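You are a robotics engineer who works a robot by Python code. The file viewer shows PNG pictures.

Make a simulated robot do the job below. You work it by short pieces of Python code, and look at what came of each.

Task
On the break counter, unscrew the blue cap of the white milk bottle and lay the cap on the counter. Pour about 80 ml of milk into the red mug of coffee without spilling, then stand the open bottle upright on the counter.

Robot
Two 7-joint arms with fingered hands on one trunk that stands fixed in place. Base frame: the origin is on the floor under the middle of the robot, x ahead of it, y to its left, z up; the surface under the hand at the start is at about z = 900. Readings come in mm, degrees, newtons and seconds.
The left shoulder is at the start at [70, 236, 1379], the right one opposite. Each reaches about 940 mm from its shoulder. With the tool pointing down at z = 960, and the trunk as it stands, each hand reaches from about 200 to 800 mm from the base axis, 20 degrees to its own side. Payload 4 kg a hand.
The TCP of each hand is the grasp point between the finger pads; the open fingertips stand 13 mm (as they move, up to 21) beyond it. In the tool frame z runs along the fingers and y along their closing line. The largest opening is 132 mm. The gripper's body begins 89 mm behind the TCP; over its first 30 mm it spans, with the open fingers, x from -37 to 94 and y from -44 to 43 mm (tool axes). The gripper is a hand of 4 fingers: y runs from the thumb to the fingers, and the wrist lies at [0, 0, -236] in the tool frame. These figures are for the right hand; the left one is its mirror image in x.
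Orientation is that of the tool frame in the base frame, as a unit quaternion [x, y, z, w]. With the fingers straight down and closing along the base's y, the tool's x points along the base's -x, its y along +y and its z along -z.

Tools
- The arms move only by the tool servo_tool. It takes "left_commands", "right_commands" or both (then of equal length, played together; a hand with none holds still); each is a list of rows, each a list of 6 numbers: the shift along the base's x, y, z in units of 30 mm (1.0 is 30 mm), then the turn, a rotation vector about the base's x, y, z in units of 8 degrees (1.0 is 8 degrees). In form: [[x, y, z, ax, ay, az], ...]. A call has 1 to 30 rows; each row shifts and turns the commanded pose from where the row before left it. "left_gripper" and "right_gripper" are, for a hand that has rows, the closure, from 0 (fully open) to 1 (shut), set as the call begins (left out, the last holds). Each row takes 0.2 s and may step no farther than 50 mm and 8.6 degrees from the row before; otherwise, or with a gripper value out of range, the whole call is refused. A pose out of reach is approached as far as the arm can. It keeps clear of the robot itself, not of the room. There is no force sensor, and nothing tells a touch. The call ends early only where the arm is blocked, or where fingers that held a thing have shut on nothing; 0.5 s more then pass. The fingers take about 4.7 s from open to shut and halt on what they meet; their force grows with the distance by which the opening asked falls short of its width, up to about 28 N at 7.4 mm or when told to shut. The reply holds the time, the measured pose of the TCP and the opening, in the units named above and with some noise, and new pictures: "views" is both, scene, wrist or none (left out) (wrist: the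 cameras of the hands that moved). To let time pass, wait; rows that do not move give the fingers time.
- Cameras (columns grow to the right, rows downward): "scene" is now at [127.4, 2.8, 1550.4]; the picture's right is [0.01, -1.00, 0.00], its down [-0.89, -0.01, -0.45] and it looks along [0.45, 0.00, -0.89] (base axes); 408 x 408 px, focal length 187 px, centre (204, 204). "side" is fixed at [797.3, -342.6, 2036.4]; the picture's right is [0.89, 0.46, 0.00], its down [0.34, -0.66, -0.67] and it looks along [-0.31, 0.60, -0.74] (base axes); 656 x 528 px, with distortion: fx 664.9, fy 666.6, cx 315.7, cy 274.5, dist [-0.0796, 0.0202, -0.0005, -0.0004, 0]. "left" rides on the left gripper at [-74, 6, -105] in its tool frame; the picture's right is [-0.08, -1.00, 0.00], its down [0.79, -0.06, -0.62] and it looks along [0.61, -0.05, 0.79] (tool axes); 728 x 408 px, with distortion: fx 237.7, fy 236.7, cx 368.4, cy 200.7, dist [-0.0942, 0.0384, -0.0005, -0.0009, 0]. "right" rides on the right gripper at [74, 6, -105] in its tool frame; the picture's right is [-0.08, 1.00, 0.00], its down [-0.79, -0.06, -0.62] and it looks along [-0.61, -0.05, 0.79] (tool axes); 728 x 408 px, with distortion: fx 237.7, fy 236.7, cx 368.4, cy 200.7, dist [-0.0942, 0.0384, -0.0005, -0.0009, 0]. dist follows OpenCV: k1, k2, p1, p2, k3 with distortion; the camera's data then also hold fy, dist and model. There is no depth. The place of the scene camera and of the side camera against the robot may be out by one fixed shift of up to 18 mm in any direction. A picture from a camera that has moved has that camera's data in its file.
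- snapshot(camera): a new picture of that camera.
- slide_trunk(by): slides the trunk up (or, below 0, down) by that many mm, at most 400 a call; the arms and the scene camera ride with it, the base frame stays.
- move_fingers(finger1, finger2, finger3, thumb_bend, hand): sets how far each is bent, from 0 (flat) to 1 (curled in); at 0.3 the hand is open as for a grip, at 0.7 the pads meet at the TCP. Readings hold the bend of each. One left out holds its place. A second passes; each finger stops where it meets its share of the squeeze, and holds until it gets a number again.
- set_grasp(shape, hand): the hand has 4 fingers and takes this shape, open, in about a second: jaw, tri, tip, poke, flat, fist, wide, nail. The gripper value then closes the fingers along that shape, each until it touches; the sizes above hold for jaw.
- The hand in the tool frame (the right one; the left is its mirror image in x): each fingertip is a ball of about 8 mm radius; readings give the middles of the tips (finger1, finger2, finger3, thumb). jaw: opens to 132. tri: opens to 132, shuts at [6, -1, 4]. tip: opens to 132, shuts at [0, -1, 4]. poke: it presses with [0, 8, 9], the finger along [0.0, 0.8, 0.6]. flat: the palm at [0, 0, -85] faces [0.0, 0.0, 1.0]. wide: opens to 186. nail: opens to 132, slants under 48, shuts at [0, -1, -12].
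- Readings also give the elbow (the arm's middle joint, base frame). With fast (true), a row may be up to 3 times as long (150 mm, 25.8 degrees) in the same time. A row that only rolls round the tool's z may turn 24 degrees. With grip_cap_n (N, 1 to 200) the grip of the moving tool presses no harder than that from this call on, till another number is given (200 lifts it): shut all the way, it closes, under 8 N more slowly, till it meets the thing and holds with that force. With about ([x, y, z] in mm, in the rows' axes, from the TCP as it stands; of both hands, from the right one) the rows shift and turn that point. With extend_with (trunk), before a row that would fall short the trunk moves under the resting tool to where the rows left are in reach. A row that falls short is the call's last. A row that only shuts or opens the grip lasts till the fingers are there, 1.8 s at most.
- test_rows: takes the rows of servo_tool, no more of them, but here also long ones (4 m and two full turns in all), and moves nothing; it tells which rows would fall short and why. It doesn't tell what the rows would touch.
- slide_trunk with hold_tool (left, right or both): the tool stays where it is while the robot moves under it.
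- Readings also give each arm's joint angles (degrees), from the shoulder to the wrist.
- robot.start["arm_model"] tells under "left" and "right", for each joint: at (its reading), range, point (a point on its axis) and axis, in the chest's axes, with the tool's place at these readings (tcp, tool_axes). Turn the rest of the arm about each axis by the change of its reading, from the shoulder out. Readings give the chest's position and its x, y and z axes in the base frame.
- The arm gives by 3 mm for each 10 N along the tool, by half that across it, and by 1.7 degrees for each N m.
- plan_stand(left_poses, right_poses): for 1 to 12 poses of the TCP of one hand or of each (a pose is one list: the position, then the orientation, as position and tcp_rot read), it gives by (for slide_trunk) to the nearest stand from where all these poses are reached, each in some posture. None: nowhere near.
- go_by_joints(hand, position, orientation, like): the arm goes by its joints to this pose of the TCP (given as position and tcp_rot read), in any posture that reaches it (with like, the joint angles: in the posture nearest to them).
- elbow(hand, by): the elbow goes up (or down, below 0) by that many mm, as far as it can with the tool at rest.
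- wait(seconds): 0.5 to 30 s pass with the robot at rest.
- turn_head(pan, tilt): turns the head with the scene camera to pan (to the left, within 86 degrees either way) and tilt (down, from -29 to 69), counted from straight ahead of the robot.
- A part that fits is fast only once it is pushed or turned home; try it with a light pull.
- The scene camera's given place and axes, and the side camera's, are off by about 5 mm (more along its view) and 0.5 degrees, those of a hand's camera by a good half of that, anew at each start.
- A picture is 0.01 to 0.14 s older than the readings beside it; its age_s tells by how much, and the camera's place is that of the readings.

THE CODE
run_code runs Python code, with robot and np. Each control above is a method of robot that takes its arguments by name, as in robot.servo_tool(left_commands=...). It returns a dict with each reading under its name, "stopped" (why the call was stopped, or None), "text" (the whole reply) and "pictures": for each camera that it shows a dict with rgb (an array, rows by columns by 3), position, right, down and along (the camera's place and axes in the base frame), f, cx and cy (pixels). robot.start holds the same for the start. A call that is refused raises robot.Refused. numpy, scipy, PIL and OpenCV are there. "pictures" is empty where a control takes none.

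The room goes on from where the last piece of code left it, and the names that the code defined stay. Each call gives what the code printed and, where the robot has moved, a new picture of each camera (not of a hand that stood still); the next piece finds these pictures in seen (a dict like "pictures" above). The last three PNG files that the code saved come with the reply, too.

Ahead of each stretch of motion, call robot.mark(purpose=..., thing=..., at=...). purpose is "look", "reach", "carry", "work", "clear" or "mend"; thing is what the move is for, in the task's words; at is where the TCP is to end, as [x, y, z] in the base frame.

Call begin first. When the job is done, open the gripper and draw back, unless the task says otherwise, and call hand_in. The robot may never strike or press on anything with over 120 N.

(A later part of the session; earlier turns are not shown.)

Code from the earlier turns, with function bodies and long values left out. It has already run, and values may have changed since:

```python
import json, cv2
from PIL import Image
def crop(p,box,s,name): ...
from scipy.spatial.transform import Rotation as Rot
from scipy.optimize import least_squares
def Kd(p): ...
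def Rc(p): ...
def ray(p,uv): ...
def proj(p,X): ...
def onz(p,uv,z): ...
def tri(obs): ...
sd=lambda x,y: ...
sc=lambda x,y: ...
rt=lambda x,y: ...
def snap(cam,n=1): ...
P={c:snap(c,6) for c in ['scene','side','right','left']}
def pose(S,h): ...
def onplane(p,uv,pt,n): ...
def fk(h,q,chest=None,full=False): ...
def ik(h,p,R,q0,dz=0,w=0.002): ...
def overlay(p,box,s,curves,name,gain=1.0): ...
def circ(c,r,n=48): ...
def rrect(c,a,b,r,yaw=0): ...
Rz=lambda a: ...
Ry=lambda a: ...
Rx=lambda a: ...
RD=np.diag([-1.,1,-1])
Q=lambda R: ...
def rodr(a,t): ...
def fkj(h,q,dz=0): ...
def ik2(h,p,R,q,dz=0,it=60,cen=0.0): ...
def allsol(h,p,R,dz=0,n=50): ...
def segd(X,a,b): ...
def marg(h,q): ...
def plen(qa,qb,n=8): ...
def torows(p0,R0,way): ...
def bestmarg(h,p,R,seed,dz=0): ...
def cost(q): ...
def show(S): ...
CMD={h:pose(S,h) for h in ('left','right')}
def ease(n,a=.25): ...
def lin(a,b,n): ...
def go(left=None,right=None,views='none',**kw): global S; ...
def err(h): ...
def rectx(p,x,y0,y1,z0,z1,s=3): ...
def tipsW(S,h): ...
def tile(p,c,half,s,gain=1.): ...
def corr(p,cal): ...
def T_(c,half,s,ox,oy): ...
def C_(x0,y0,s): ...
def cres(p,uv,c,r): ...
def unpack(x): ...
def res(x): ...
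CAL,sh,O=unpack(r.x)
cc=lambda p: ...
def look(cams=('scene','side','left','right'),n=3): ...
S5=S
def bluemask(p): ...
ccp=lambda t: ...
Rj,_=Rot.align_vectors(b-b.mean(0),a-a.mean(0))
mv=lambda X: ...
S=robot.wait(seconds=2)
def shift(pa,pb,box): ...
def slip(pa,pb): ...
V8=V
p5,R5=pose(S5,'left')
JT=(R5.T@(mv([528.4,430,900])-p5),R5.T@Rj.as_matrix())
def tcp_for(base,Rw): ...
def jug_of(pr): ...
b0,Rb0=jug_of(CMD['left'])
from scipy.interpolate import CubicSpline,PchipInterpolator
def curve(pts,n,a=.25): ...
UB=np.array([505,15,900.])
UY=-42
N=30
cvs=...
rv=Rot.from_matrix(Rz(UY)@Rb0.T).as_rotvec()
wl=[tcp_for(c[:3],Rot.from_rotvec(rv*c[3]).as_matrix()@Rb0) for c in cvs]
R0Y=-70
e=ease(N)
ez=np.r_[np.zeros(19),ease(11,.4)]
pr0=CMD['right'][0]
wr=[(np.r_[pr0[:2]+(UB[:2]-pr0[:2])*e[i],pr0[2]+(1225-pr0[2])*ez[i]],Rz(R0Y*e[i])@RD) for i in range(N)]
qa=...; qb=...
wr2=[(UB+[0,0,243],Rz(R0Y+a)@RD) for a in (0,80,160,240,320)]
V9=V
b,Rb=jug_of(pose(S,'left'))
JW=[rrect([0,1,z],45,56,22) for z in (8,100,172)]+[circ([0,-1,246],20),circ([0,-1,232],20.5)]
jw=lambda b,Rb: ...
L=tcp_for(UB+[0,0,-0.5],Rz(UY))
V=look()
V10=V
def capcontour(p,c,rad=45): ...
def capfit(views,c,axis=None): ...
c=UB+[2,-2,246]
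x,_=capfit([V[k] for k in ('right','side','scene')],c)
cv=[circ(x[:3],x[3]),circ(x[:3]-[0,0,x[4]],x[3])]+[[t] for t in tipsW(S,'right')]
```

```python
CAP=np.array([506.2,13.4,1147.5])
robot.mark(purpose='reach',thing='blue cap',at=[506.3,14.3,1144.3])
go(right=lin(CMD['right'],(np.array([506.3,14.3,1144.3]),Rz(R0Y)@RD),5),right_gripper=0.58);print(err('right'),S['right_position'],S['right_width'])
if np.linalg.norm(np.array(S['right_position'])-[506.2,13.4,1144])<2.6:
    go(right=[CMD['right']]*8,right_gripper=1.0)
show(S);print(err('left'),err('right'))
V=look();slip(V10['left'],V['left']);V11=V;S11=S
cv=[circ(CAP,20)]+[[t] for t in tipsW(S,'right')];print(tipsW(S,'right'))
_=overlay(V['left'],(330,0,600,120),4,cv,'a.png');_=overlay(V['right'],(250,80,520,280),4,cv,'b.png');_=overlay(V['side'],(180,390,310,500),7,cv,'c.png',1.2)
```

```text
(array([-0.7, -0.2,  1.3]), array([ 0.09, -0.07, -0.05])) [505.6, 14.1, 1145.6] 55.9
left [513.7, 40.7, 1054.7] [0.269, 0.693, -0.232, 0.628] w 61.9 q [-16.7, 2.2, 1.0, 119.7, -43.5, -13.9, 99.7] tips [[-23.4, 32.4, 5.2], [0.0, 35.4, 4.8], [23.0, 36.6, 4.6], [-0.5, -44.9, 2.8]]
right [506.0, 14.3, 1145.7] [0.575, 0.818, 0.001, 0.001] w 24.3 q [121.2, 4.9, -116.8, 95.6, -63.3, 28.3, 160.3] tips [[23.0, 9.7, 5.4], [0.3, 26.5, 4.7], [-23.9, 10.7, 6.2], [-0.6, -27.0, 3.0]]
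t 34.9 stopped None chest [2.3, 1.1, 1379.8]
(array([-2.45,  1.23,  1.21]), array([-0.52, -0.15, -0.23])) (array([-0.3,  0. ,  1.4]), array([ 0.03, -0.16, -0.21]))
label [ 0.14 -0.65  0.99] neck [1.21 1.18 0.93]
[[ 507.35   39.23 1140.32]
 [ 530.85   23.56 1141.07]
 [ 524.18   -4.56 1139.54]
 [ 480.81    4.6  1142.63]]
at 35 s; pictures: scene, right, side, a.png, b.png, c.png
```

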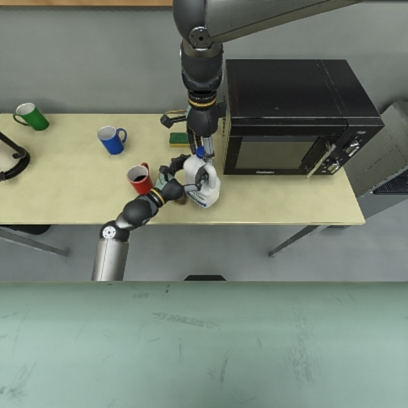

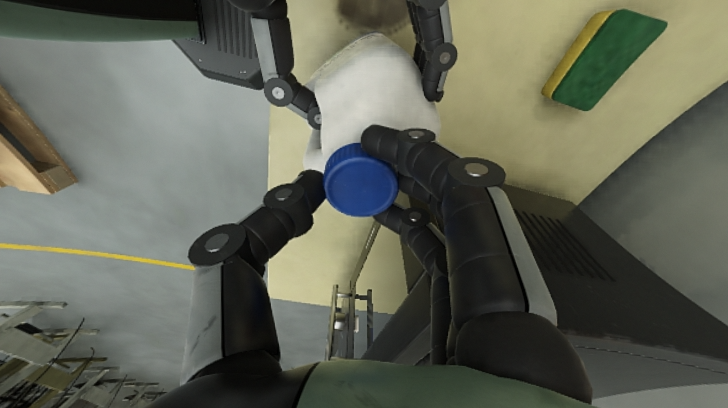

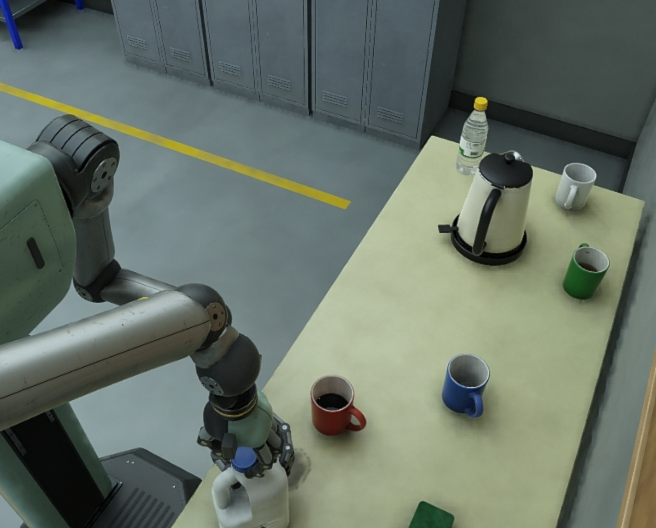

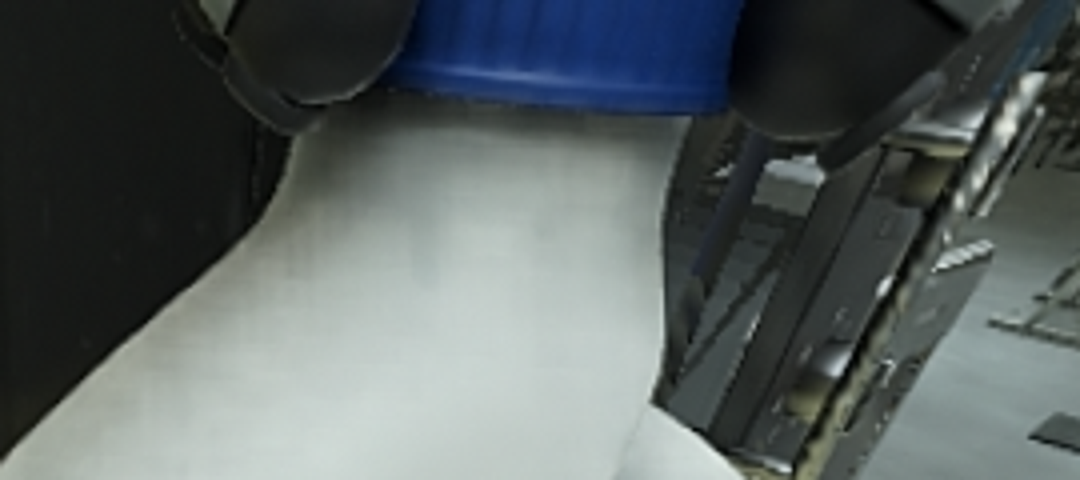

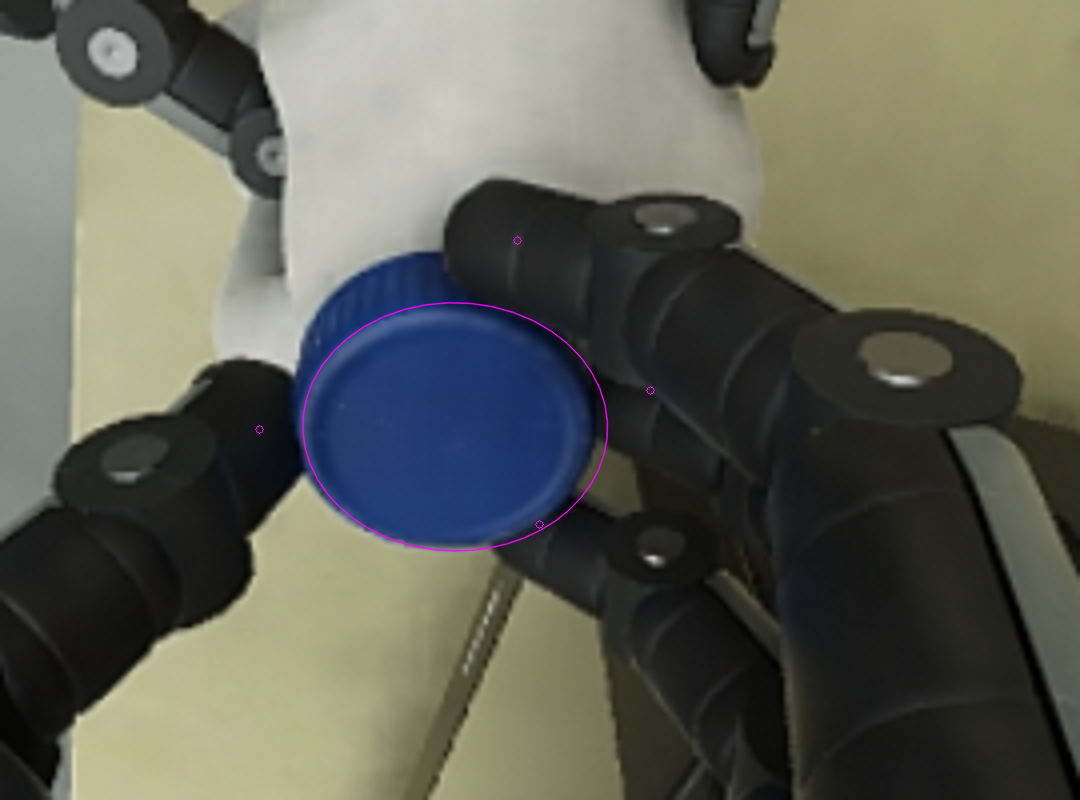

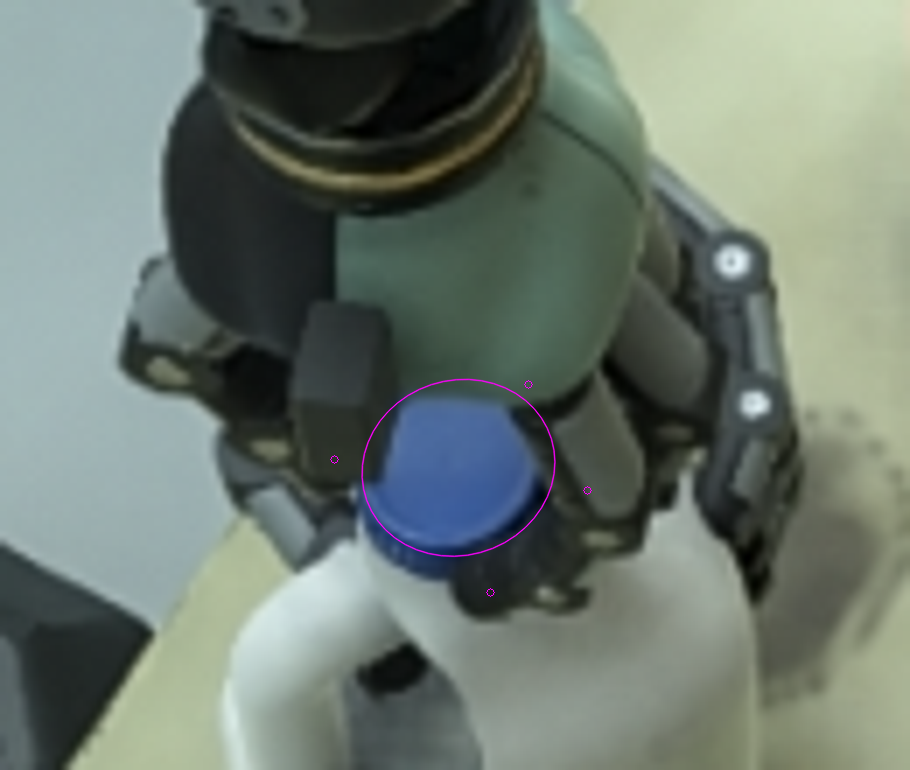

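```python
robot.mark(purpose='work',thing='blue cap',at=[506.3,14.3,1147])
def turn(a,n,dz):
    p,R=CMD['right'];return [(p+[0,0,dz*s],Rz(a*s)@R) for s in ease(n,.15)]
go(right=turn(90,14,0.3));show(S);print(err('left'),err('right'))
V=look();slip(V11['left'],V['left']);V12=V
def cmp(Va,Vb):
    Image.fromarray(np.vstack([overlay(v['left'],(330,0,600,100),4,[],None,1.2) for v in (Va,Vb)])).save('a.png')
    Image.fromarray(np.hstack([overlay(v['right'],(315,125,405,225),7,[],None,1.6) for v in (Va,Vb)])).save('b.png')
cmp(V11,V)
```

```text
left [513.8, 41.0, 1054.6] [0.269, 0.693, -0.233, 0.628] w 62.0 q [-16.7, 2.1, 1.0, 119.6, -43.4, -13.9, 99.6] tips [[-23.4, 32.4, 5.2], [0.0, 35.4, 4.8], [23.0, 36.6, 4.6], [-0.4, -46.5, 3.8]]
right [504.0, 14.3, 1145.9] [-0.171, 0.985, 0.004, 0.0] w 24.6 q [130.4, 0.3, -129.4, 98.2, -45.6, 34.9, 78.0] tips [[23.4, 10.4, 6.2], [-0.1, 24.4, 3.2], [-22.9, 9.9, 5.8], [0.1, -27.6, 2.5]]
t 38.0 stopped None chest [3.0, 1.2, 1378.8]
(array([-2.35,  1.53,  1.11]), array([-0.6 , -0.11, -0.3 ])) (array([-2.3,  0. ,  1.3]), array([ 0.45,  0.08, -0.3 ]))
label [ 0.45 -0.7   0.99] neck [-0.4   2.16  0.88]
at 38 s; pictures: scene, right, side, a.png, b.png
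```

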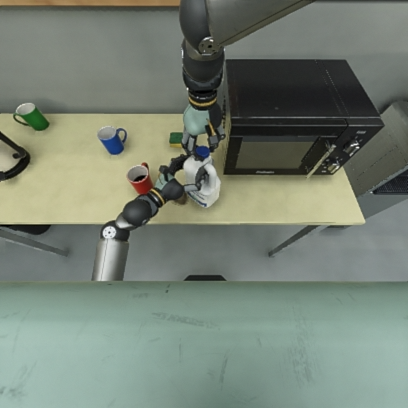

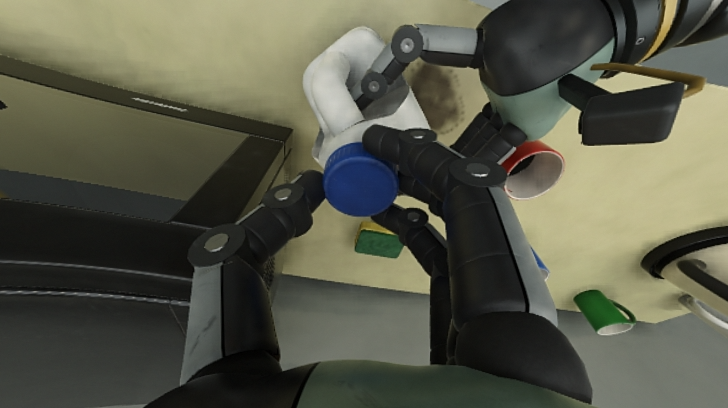

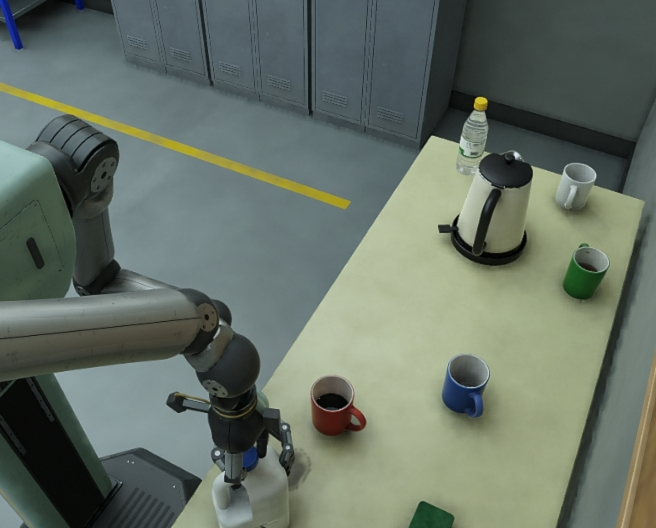

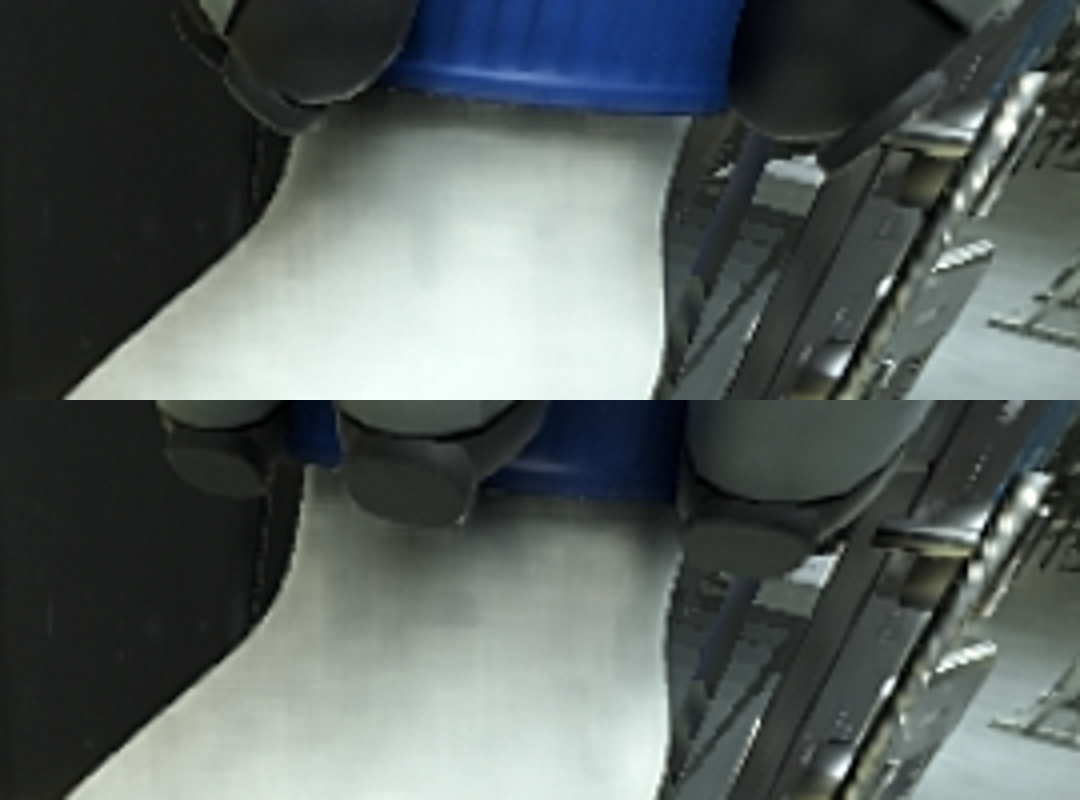

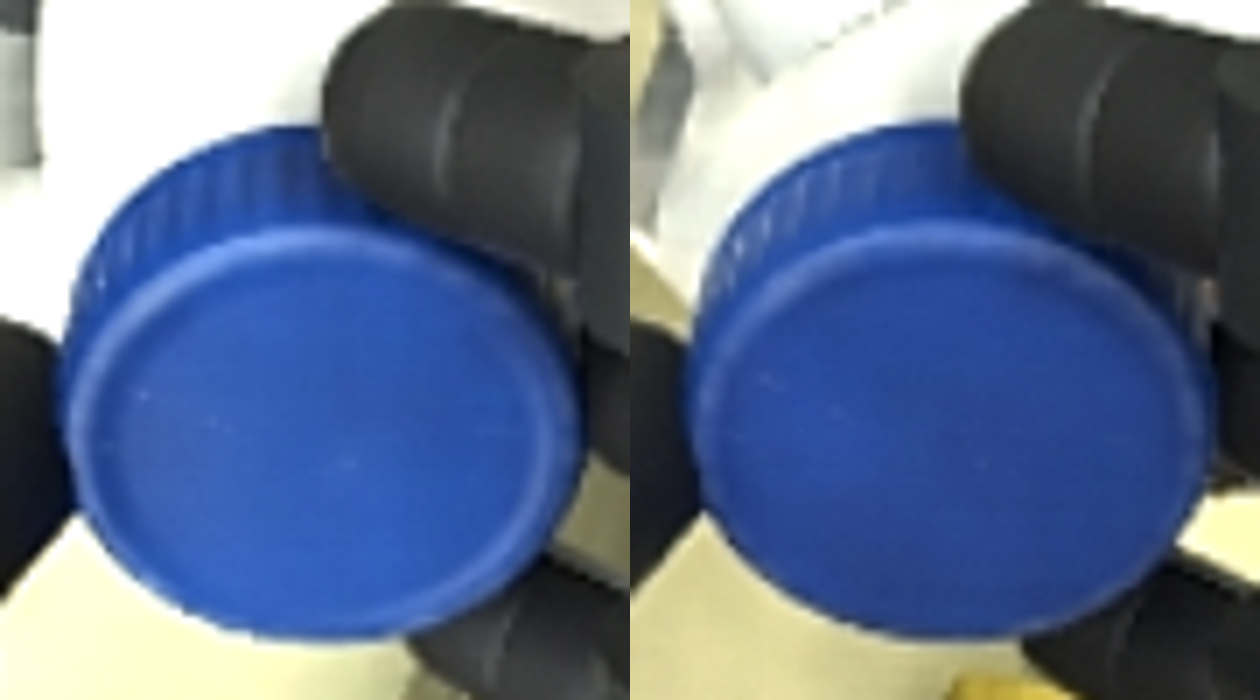

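```python
def turn(a,n,dz,aa=.07):
    p,R=CMD['right'];return [(p+[0,0,dz*s],Rz(a*s)@R) for s in ease(n,aa)]
w=turn(235,30,2.5)
t=robot.test_rows(right_commands=torows(*CMD['right'],w))['text'];print(t)
if t.startswith('every'):
    go(right=w);show(S);print(err('left'),err('right'))
    V=look();slip(V11['left'],V['left']);V13=V;cmp(V11,V)
```

```text
every row is in reach
right fingertips at the last pose, as now bent (base frame): [[521.0, 33.0, 1142.0], [529.0, 7.0, 1144.0], [509.0, -11.0, 1142.0], [478.0, 21.0, 1145.0]]
left [513.9, 41.0, 1054.4] [0.271, 0.692, -0.234, 0.627] w 62.0 q [-16.7, 2.2, 1.0, 119.6, -43.5, -13.7, 99.6] tips [[-23.4, 32.4, 5.2], [0.0, 35.4, 4.8], [23.0, 36.6, 4.6], [-0.4, -46.5, 3.8]]
right [503.4, 12.9, 1147.1] [0.793, 0.609, 0.0, 0.0] w 24.5 q [134.0, -2.2, -133.8, 99.1, -38.9, 36.9, -153.8] tips [[23.2, 9.3, 5.8], [-0.1, 24.4, 3.2], [-22.9, 9.9, 5.8], [-0.2, -28.6, 4.0]]
t 44.2 stopped None chest [3.4, 0.8, 1378.7]
(array([-2.25,  1.53,  0.91]), array([-0.53, -0.13, -0.59])) (array([-2.9, -1.4,  0. ]), array([0.  , 0.  , 0.05]))
label [ 0.4  -1.26  0.98] neck [  2.68 -12.32   0.87]
at 44 s; pictures: scene, right, side, a.png, b.png
```

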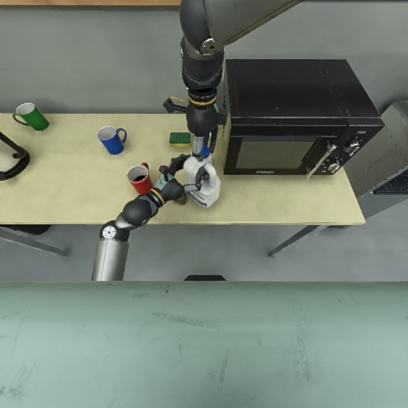

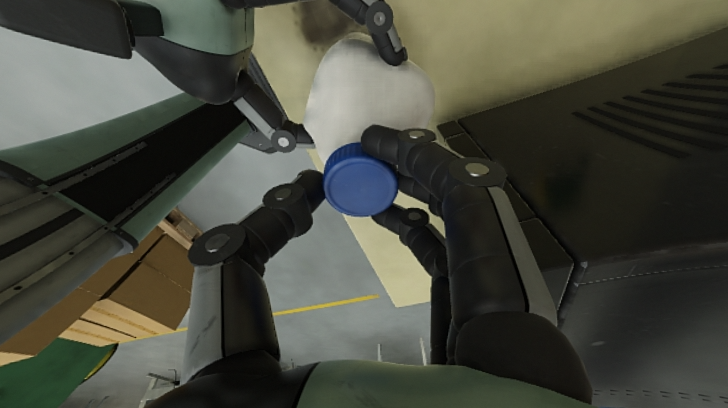

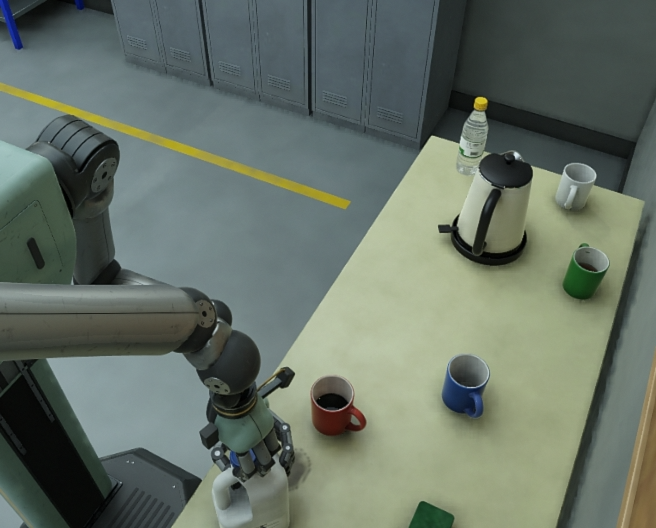

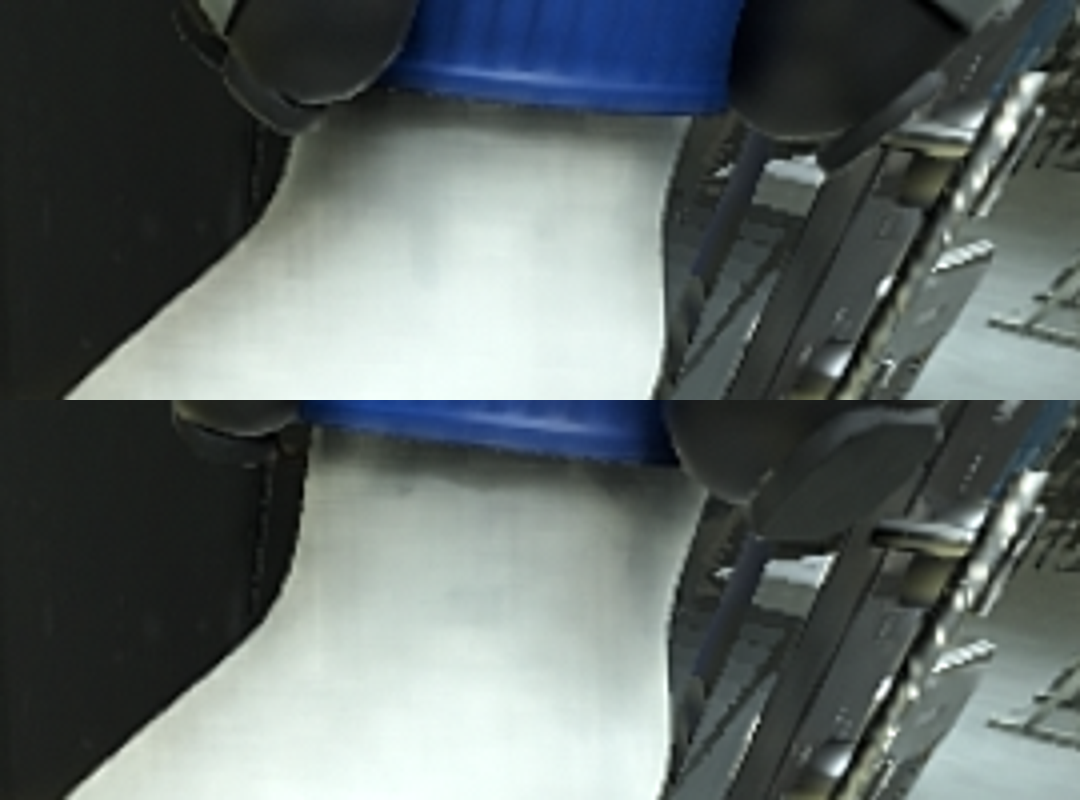

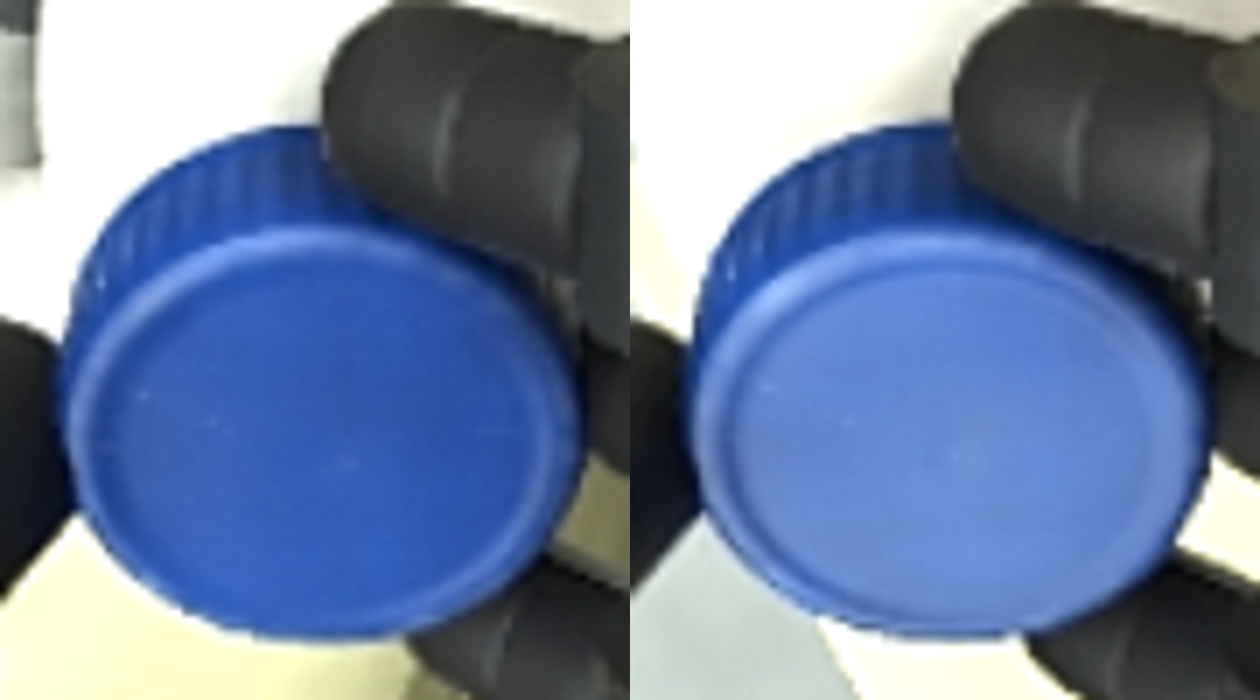

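```python
go(right=turn(6,3,4.5));show(S);print(err('left'),err('right'))
V=look();slip(V13['left'],V['left']);V14=V;cmp(V13,V)
```

```text
left [513.7, 40.4, 1054.1] [0.268, 0.693, -0.232, 0.628] w 62.0 q [-16.6, 2.2, 1.0, 119.6, -43.5, -13.8, 99.7] tips [[-23.4, 32.4, 5.2], [0.0, 35.4, 4.8], [23.0, 36.6, 4.6], [-0.4, -46.5, 3.8]]
right [505.0, 13.8, 1151.0] [0.761, 0.648, -0.002, 0.0] w 24.5 q [134.8, -2.9, -134.6, 98.7, -37.7, 38.1, -159.3] tips [[23.2, 9.3, 5.8], [-0.1, 24.4, 3.2], [-22.8, 11.0, 5.8], [-0.2, -28.6, 4.0]]
t 45.1 stopped None chest [3.5, 0.5, 1378.7]
(array([-2.45,  0.93,  0.61]), array([-0.6 , -0.12, -0.15])) (array([-1.3, -0.5, -0.6]), array([-0.15,  0.17, -0.17]))
label [-0.03  0.2   1.  ] neck [  3.18 -12.87   0.97]
at 45 s; pictures: scene, right, side, a.png, b.png
```

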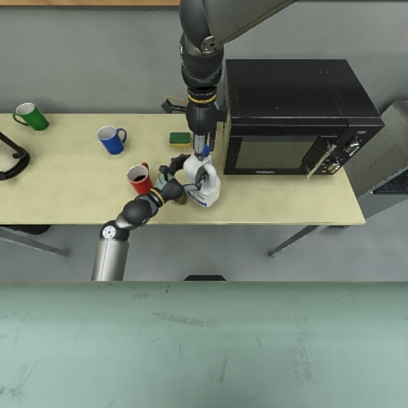

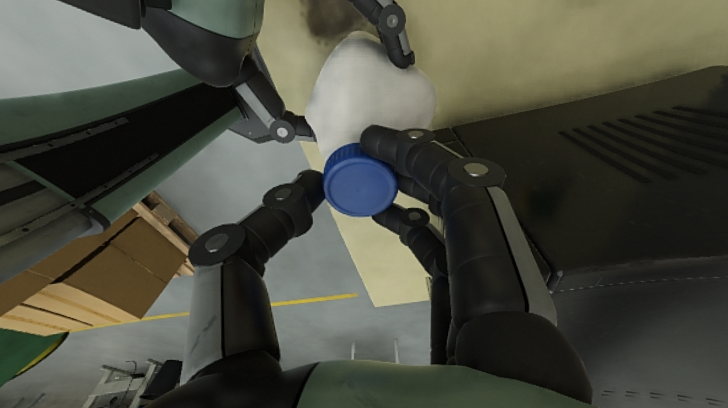

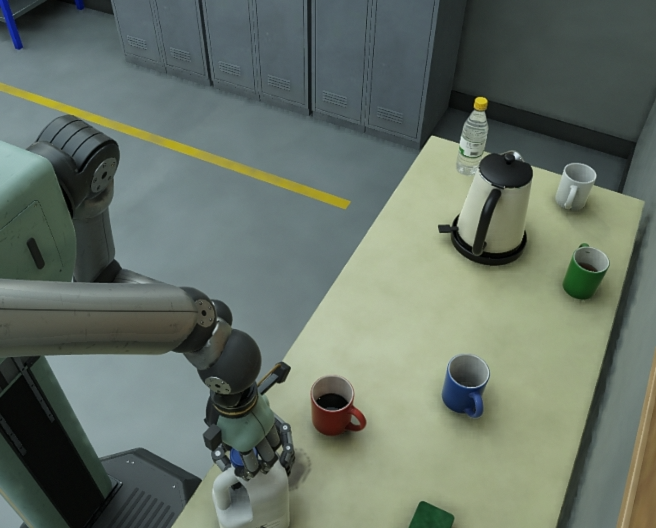

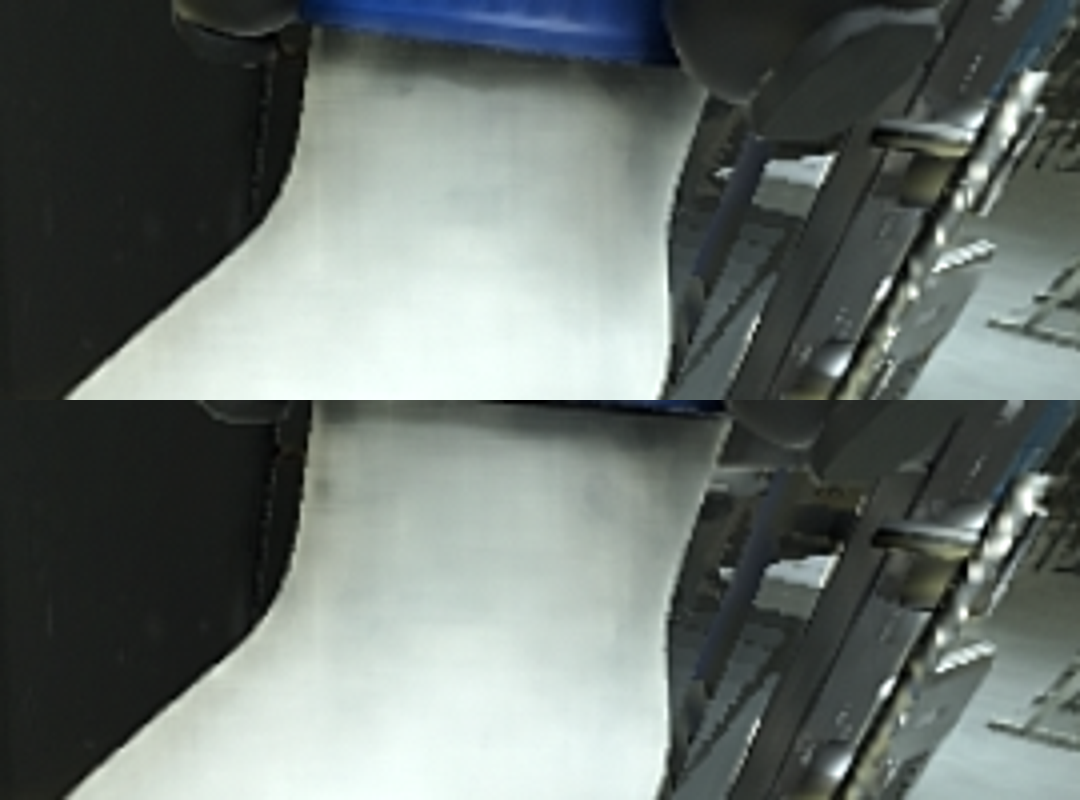

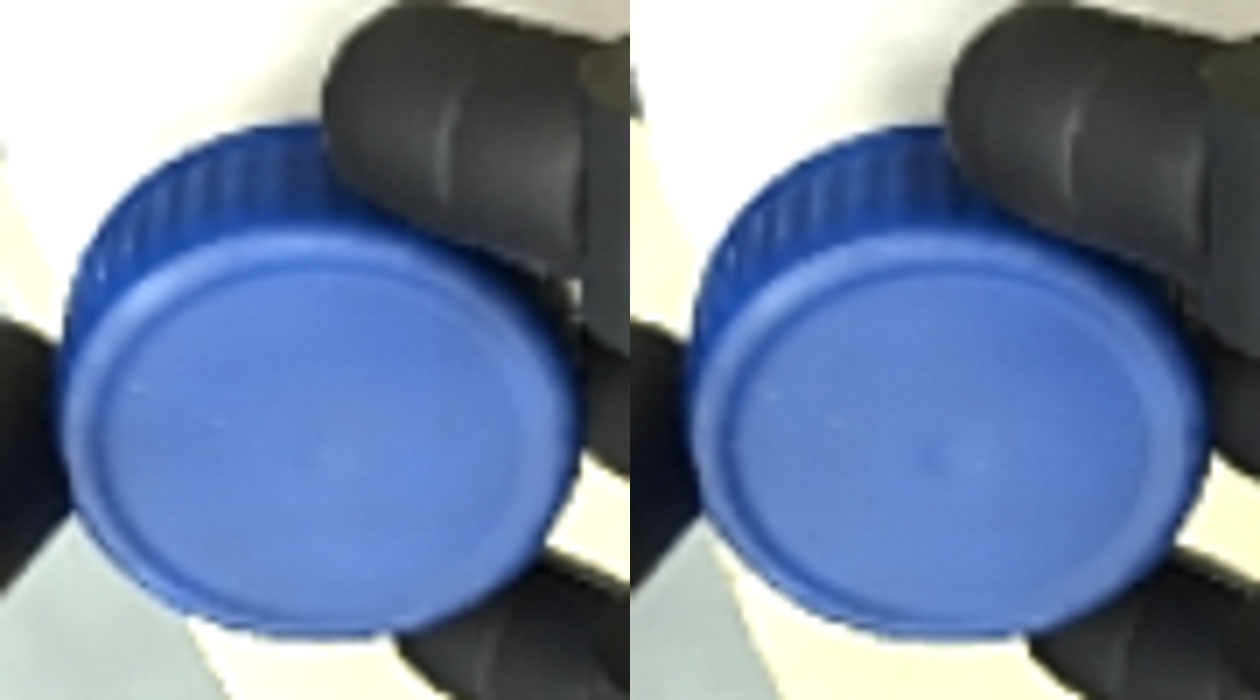

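```python
robot.mark(purpose='carry',thing='blue cap',at=[470,-140,913])
p,R=CMD['right']
cvs=curve([list(p),[506,14,1168],[504,5,1182],[500,-20,1186]],8)
go(right=[(c,R) for c in cvs]);show(S)
V=look(n=6);slip(V13['left'],V['left']);V15=V;S15=S
u=proj(V['right'],CAP)[0].astype(int);print(u)
Image.fromarray(tile(V['right'],u,45,10,1.3)).save('a.png')
u=proj(V['side'],CAP)[0].astype(int);print(u)
Image.fromarray(tile(V['side'],u,30,15,1.3)).save('b.png')
```

```text
left [513.7, 40.3, 1054.0] [0.269, 0.692, -0.232, 0.628] w 62.0 q [-16.6, 2.2, 1.0, 119.6, -43.5, -13.8, 99.7] tips [[-23.4, 32.4, 5.2], [0.0, 35.4, 4.8], [23.0, 36.6, 4.6], [-0.4, -46.5, 3.8]]
right [498.3, -20.3, 1187.9] [0.761, 0.649, -0.001, 0.0] w 24.5 q [140.1, 2.3, -135.1, 103.3, -38.6, 40.3, -161.6] tips [[23.2, 9.3, 5.8], [-0.1, 24.4, 3.2], [-22.8, 11.0, 5.8], [-0.2, -28.6, 4.0]]
t 47.2 stopped None chest [3.4, 0.4, 1378.7]
label [0.   0.18 1.  ] neck [  6.51 -24.25   0.88]
[358  98]
[244 456]
at 47 s; pictures: scene, right, side, a.png, b.png
```

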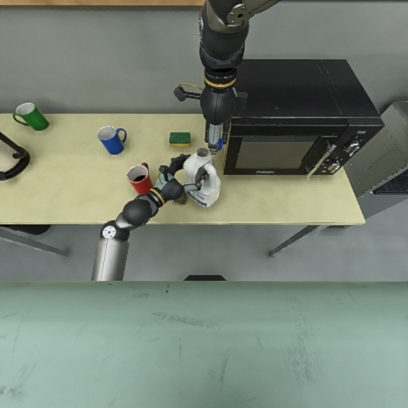

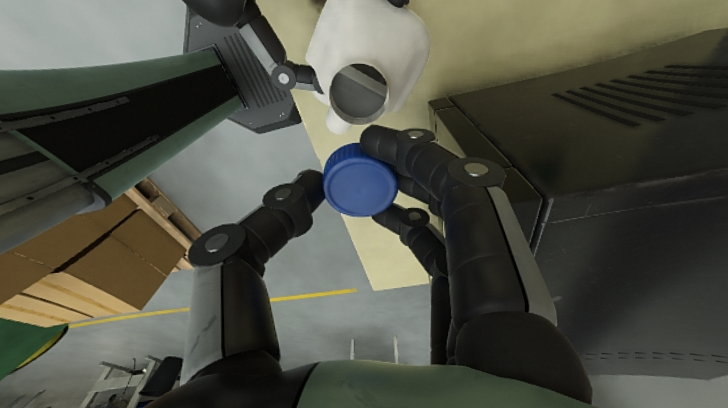

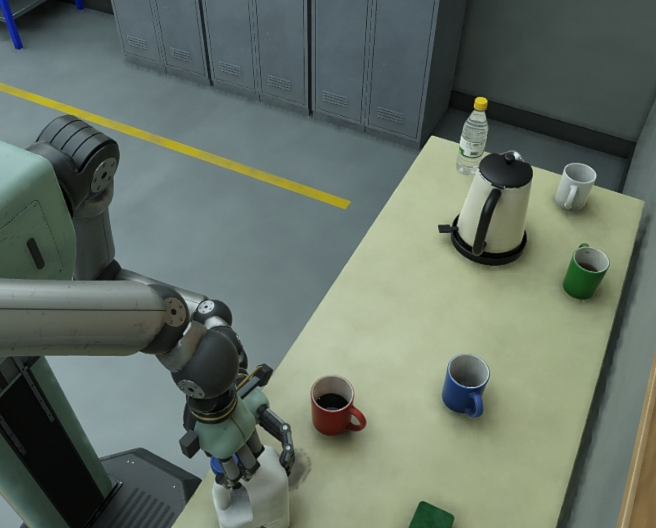

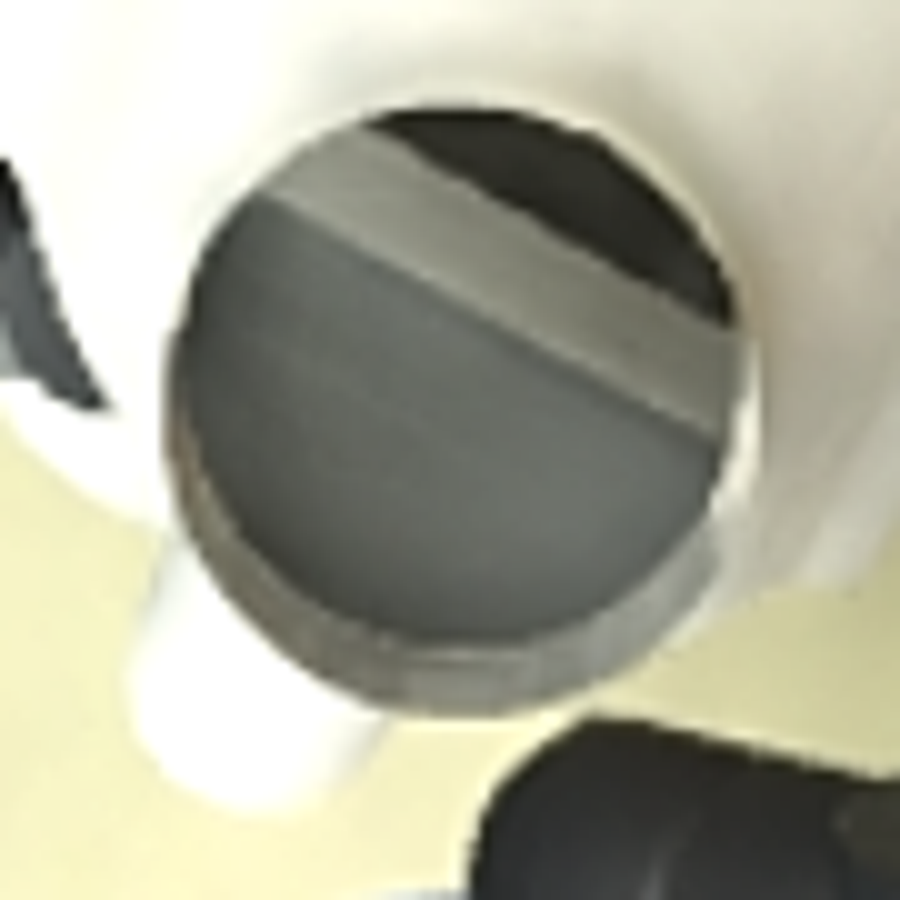

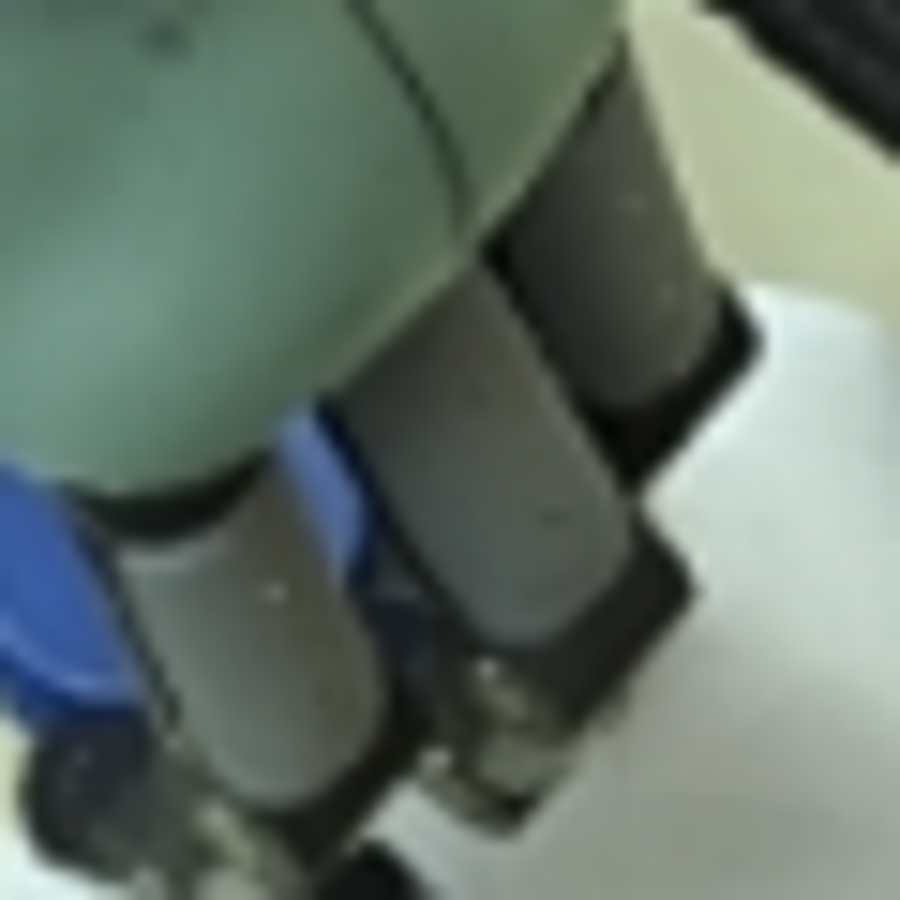

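```python
f=T_((358,98),45,10,0,0);p=V['right'];print(p['position'])
rim=f([(165,420),(200,560),(290,670),(450,718),(620,680),(720,570),(762,410)])
r=least_squares(lambda x:cres(p,rim,np.array([x[0],x[1],1145.5]),x[2]),[505,14,18]);print('rim',r.x,r.fun);ax0=r.x[:2]
ny=Rz(UY)@[0,1,0];nx=Rz(UY)@[1,0,0]
for nm,us in (('faint',[(230,335),(450,430)]),('e1',[(262,190),(480,305),(715,440)]),('e2',[(362,124),(540,228),(730,330)]),('far',[(600,140),(520,112),(690,230)])):
    for u in f(us):
        X=onplane(p,u,np.r_[ax0,0]-8.5*ny,ny);d=X-np.r_[ax0,0]
        print(nm,round(d@nx,1),'z',round(X[2],1),'| at z',[(z,np.round([(onz(p,u,z)-np.r_[ax0,0])@nx,(onz(p,u,z)-np.r_[ax0,0])@ny]).tolist()) for z in (1010,960,903)])
sf=T_((335,405),42,6,504,504)
cof=sf([(648,732),(680,700),(740,685),(800,705),(832,738)])
for rr in (33,34,35,36):
    r=least_squares(lambda x:cres(cc(P['side']),cof,np.array([O['red'][0],O['red'][1],x[0]]),rr),[950]);print(rr,r.x,r.fun)
cof2=T_((470,130),42,6,504,0)([(695,305),(740,302),(790,270),(825,225),(832,185)])
for rr in (33,34,35,36):
    r=least_squares(lambda x:cres(cc(P['right']),cof2,np.array([O['red'][0],O['red'][1],x[0]]),rr),[950]);print(rr,r.x,r.fun)
```

```text
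[ 520.27   48.18 1289.99]
rim [506.42  14.1   17.36] [-0.24  0.04  0.53 -0.4   0.08 -0.23  0.22]
faint -14.5 z 1116.2 | at z [(1010, [-16.0, -35.0]), (960, [-16.0, -47.0]), (903, [-17.0, -61.0])]
faint 2.1 z 1110.2 | at z [(1010, [10.0, -33.0]), (960, [14.0, -44.0]), (903, [19.0, -58.0])]
e1 -17.5 z 1067.7 | at z [(1010, [-19.0, -20.0]), (960, [-20.0, -29.0]), (903, [-21.0, -40.0])]
e1 3.3 z 1065.0 | at z [(1010, [7.0, -19.0]), (960, [11.0, -29.0]), (903, [15.0, -40.0])]
e1 27.2 z 1065.7 | at z [(1010, [37.0, -19.0]), (960, [46.0, -29.0]), (903, [56.0, -40.0])]
e2 -12.1 z 1012.1 | at z [(1010, [-12.0, -9.0]), (960, [-12.0, -17.0]), (903, [-12.0, -25.0])]
e2 9.0 z 1013.1 | at z [(1010, [9.0, -9.0]), (960, [13.0, -17.0]), (903, [18.0, -26.0])]
e2 32.8 z 1008.0 | at z [(1010, [33.0, -8.0]), (960, [41.0, -16.0]), (903, [50.0, -25.0])]
far 17.9 z 922.9 | at z [(1010, [11.0, 2.0]), (960, [15.0, -4.0]), (903, [20.0, -11.0])]
far 5.6 z 940.4 | at z [(1010, [2.0, 0.0]), (960, [5.0, -6.0]), (903, [8.0, -13.0])]
far 30.6 z 954.9 | at z [(1010, [23.0, -1.0]), (960, [30.0, -8.0]), (903, [37.0, -15.0])]
33 [942.87] [-0.26  0.08  0.17 -0.1  -0.04]
34 [940.77] [-0.43  0.12  0.31 -0.05 -0.21]
35 [938.68] [-0.59  0.17  0.44 -0.01 -0.37]
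36 [936.62] [-0.73  0.21  0.57  0.03 -0.51]
33 [939.08] [ 0.86  0.19 -0.73 -0.11  0.28]
34 [937.04] [ 0.7   0.22 -0.62 -0.08  0.13]
35 [935.01] [ 0.56  0.25 -0.52 -0.04 -0.  ]
36 [932.99] [ 0.42  0.28 -0.42 -0.01 -0.12]
at 47 s; pictures: none, as the robot has not moved
```

```python
p,R=CMD['right'];N=26
cvs=curve([list(p),[485,-100,1180],[472,-150,1100],[470,-155,980],[470,-155,921]],N,.25)
e=np.r_[ease(22,.08),np.ones(N-22)]
w=[(c,Rz(-171*s)@R) for c,s in zip(cvs,e)];w+=[(np.array([470,-155,z]),w[-1][1]) for z in (919,917.5,916.5)]
hp=np.array([[94,6,-89],[94,20,-120],[94,-8,-120],[-57,0,-120],[34,66,-45],[-34,66,-45],[0,-66,-45],[0,0,14]])
for pp,RR in w[::2]:
    X=pp+hp@RR.T;m=X[:,2]<1160
    print(np.round(pp),round(np.linalg.norm(X[m,:2]-[505,15],axis=1).min()) if m.any() else None,round(X[:,0].max()))
t=robot.test_rows(right_commands=torows(*CMD['right'],w))['text'];print(t)
if t.startswith('every'):
    robot.mark(purpose='carry',thing='blue cap',at=[470,-155,916.5])
    go(right=w);show(S);print(err('right'))
    V=look(n=4);V16=V;slip(V13['left'],V['left'])
    Image.fromarray(tile(V['side'],(244,456),30,15,1.3)).save('b.png')
```

```text
[ 500.  -22. 1186.] None 571
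[ 497.  -35. 1186.] None 572
[ 493.  -59. 1185.] None 573
[ 487.  -90. 1182.] None 579
[ 481. -116. 1170.] 134 577
[ 475. -139. 1136.] 157 570
[ 472. -150. 1099.] 104 562
[ 471. -153. 1064.] 116 550
[ 470. -154. 1027.] 133 531
[ 470. -155.  990.] 127 533
[ 470. -155.  956.] 119 536
[ 470. -155.  934.] 118 536
[ 470. -155.  922.] 118 536
[ 470 -155  919] 118 536
[ 470. -155.  916.] 118 536
every row is in reach
right fingertips at the last pose, as now bent (base frame): [[460.0, -178.0, 911.0], [444.0, -155.0, 913.0], [458.0, -132.0, 911.0], [497.0, -156.0, 913.0]]
left [514.7, 39.9, 1054.6] [0.27, 0.692, -0.233, 0.628] w 62.0 q [-16.7, 1.7, 1.4, 119.6, -44.0, -13.9, 99.4] tips [[-23.4, 32.4, 5.2], [0.0, 35.4, 4.8], [23.0, 36.6, 4.6], [-0.4, -46.5, 3.8]]
right [468.2, -155.2, 916.7] [-0.707, 0.707, 0.0, -0.001] w 24.5 q [93.8, 28.9, -123.9, 105.1, -58.1, -4.7, -16.1] tips [[23.2, 9.3, 5.8], [-0.1, 24.4, 3.2], [-22.8, 11.0, 5.8], [-0.5, -27.8, 2.9]]
t 54.0 stopped None chest [4.4, 1.5, 1378.7]
(array([-1.8, -0.2,  0.2]), array([-0.08,  0.08,  0.  ]))
label [-0.11  0.27  1.  ] neck [  6.56 -23.74   0.88]
at 54 s; pictures: scene, right, side, b.png
```

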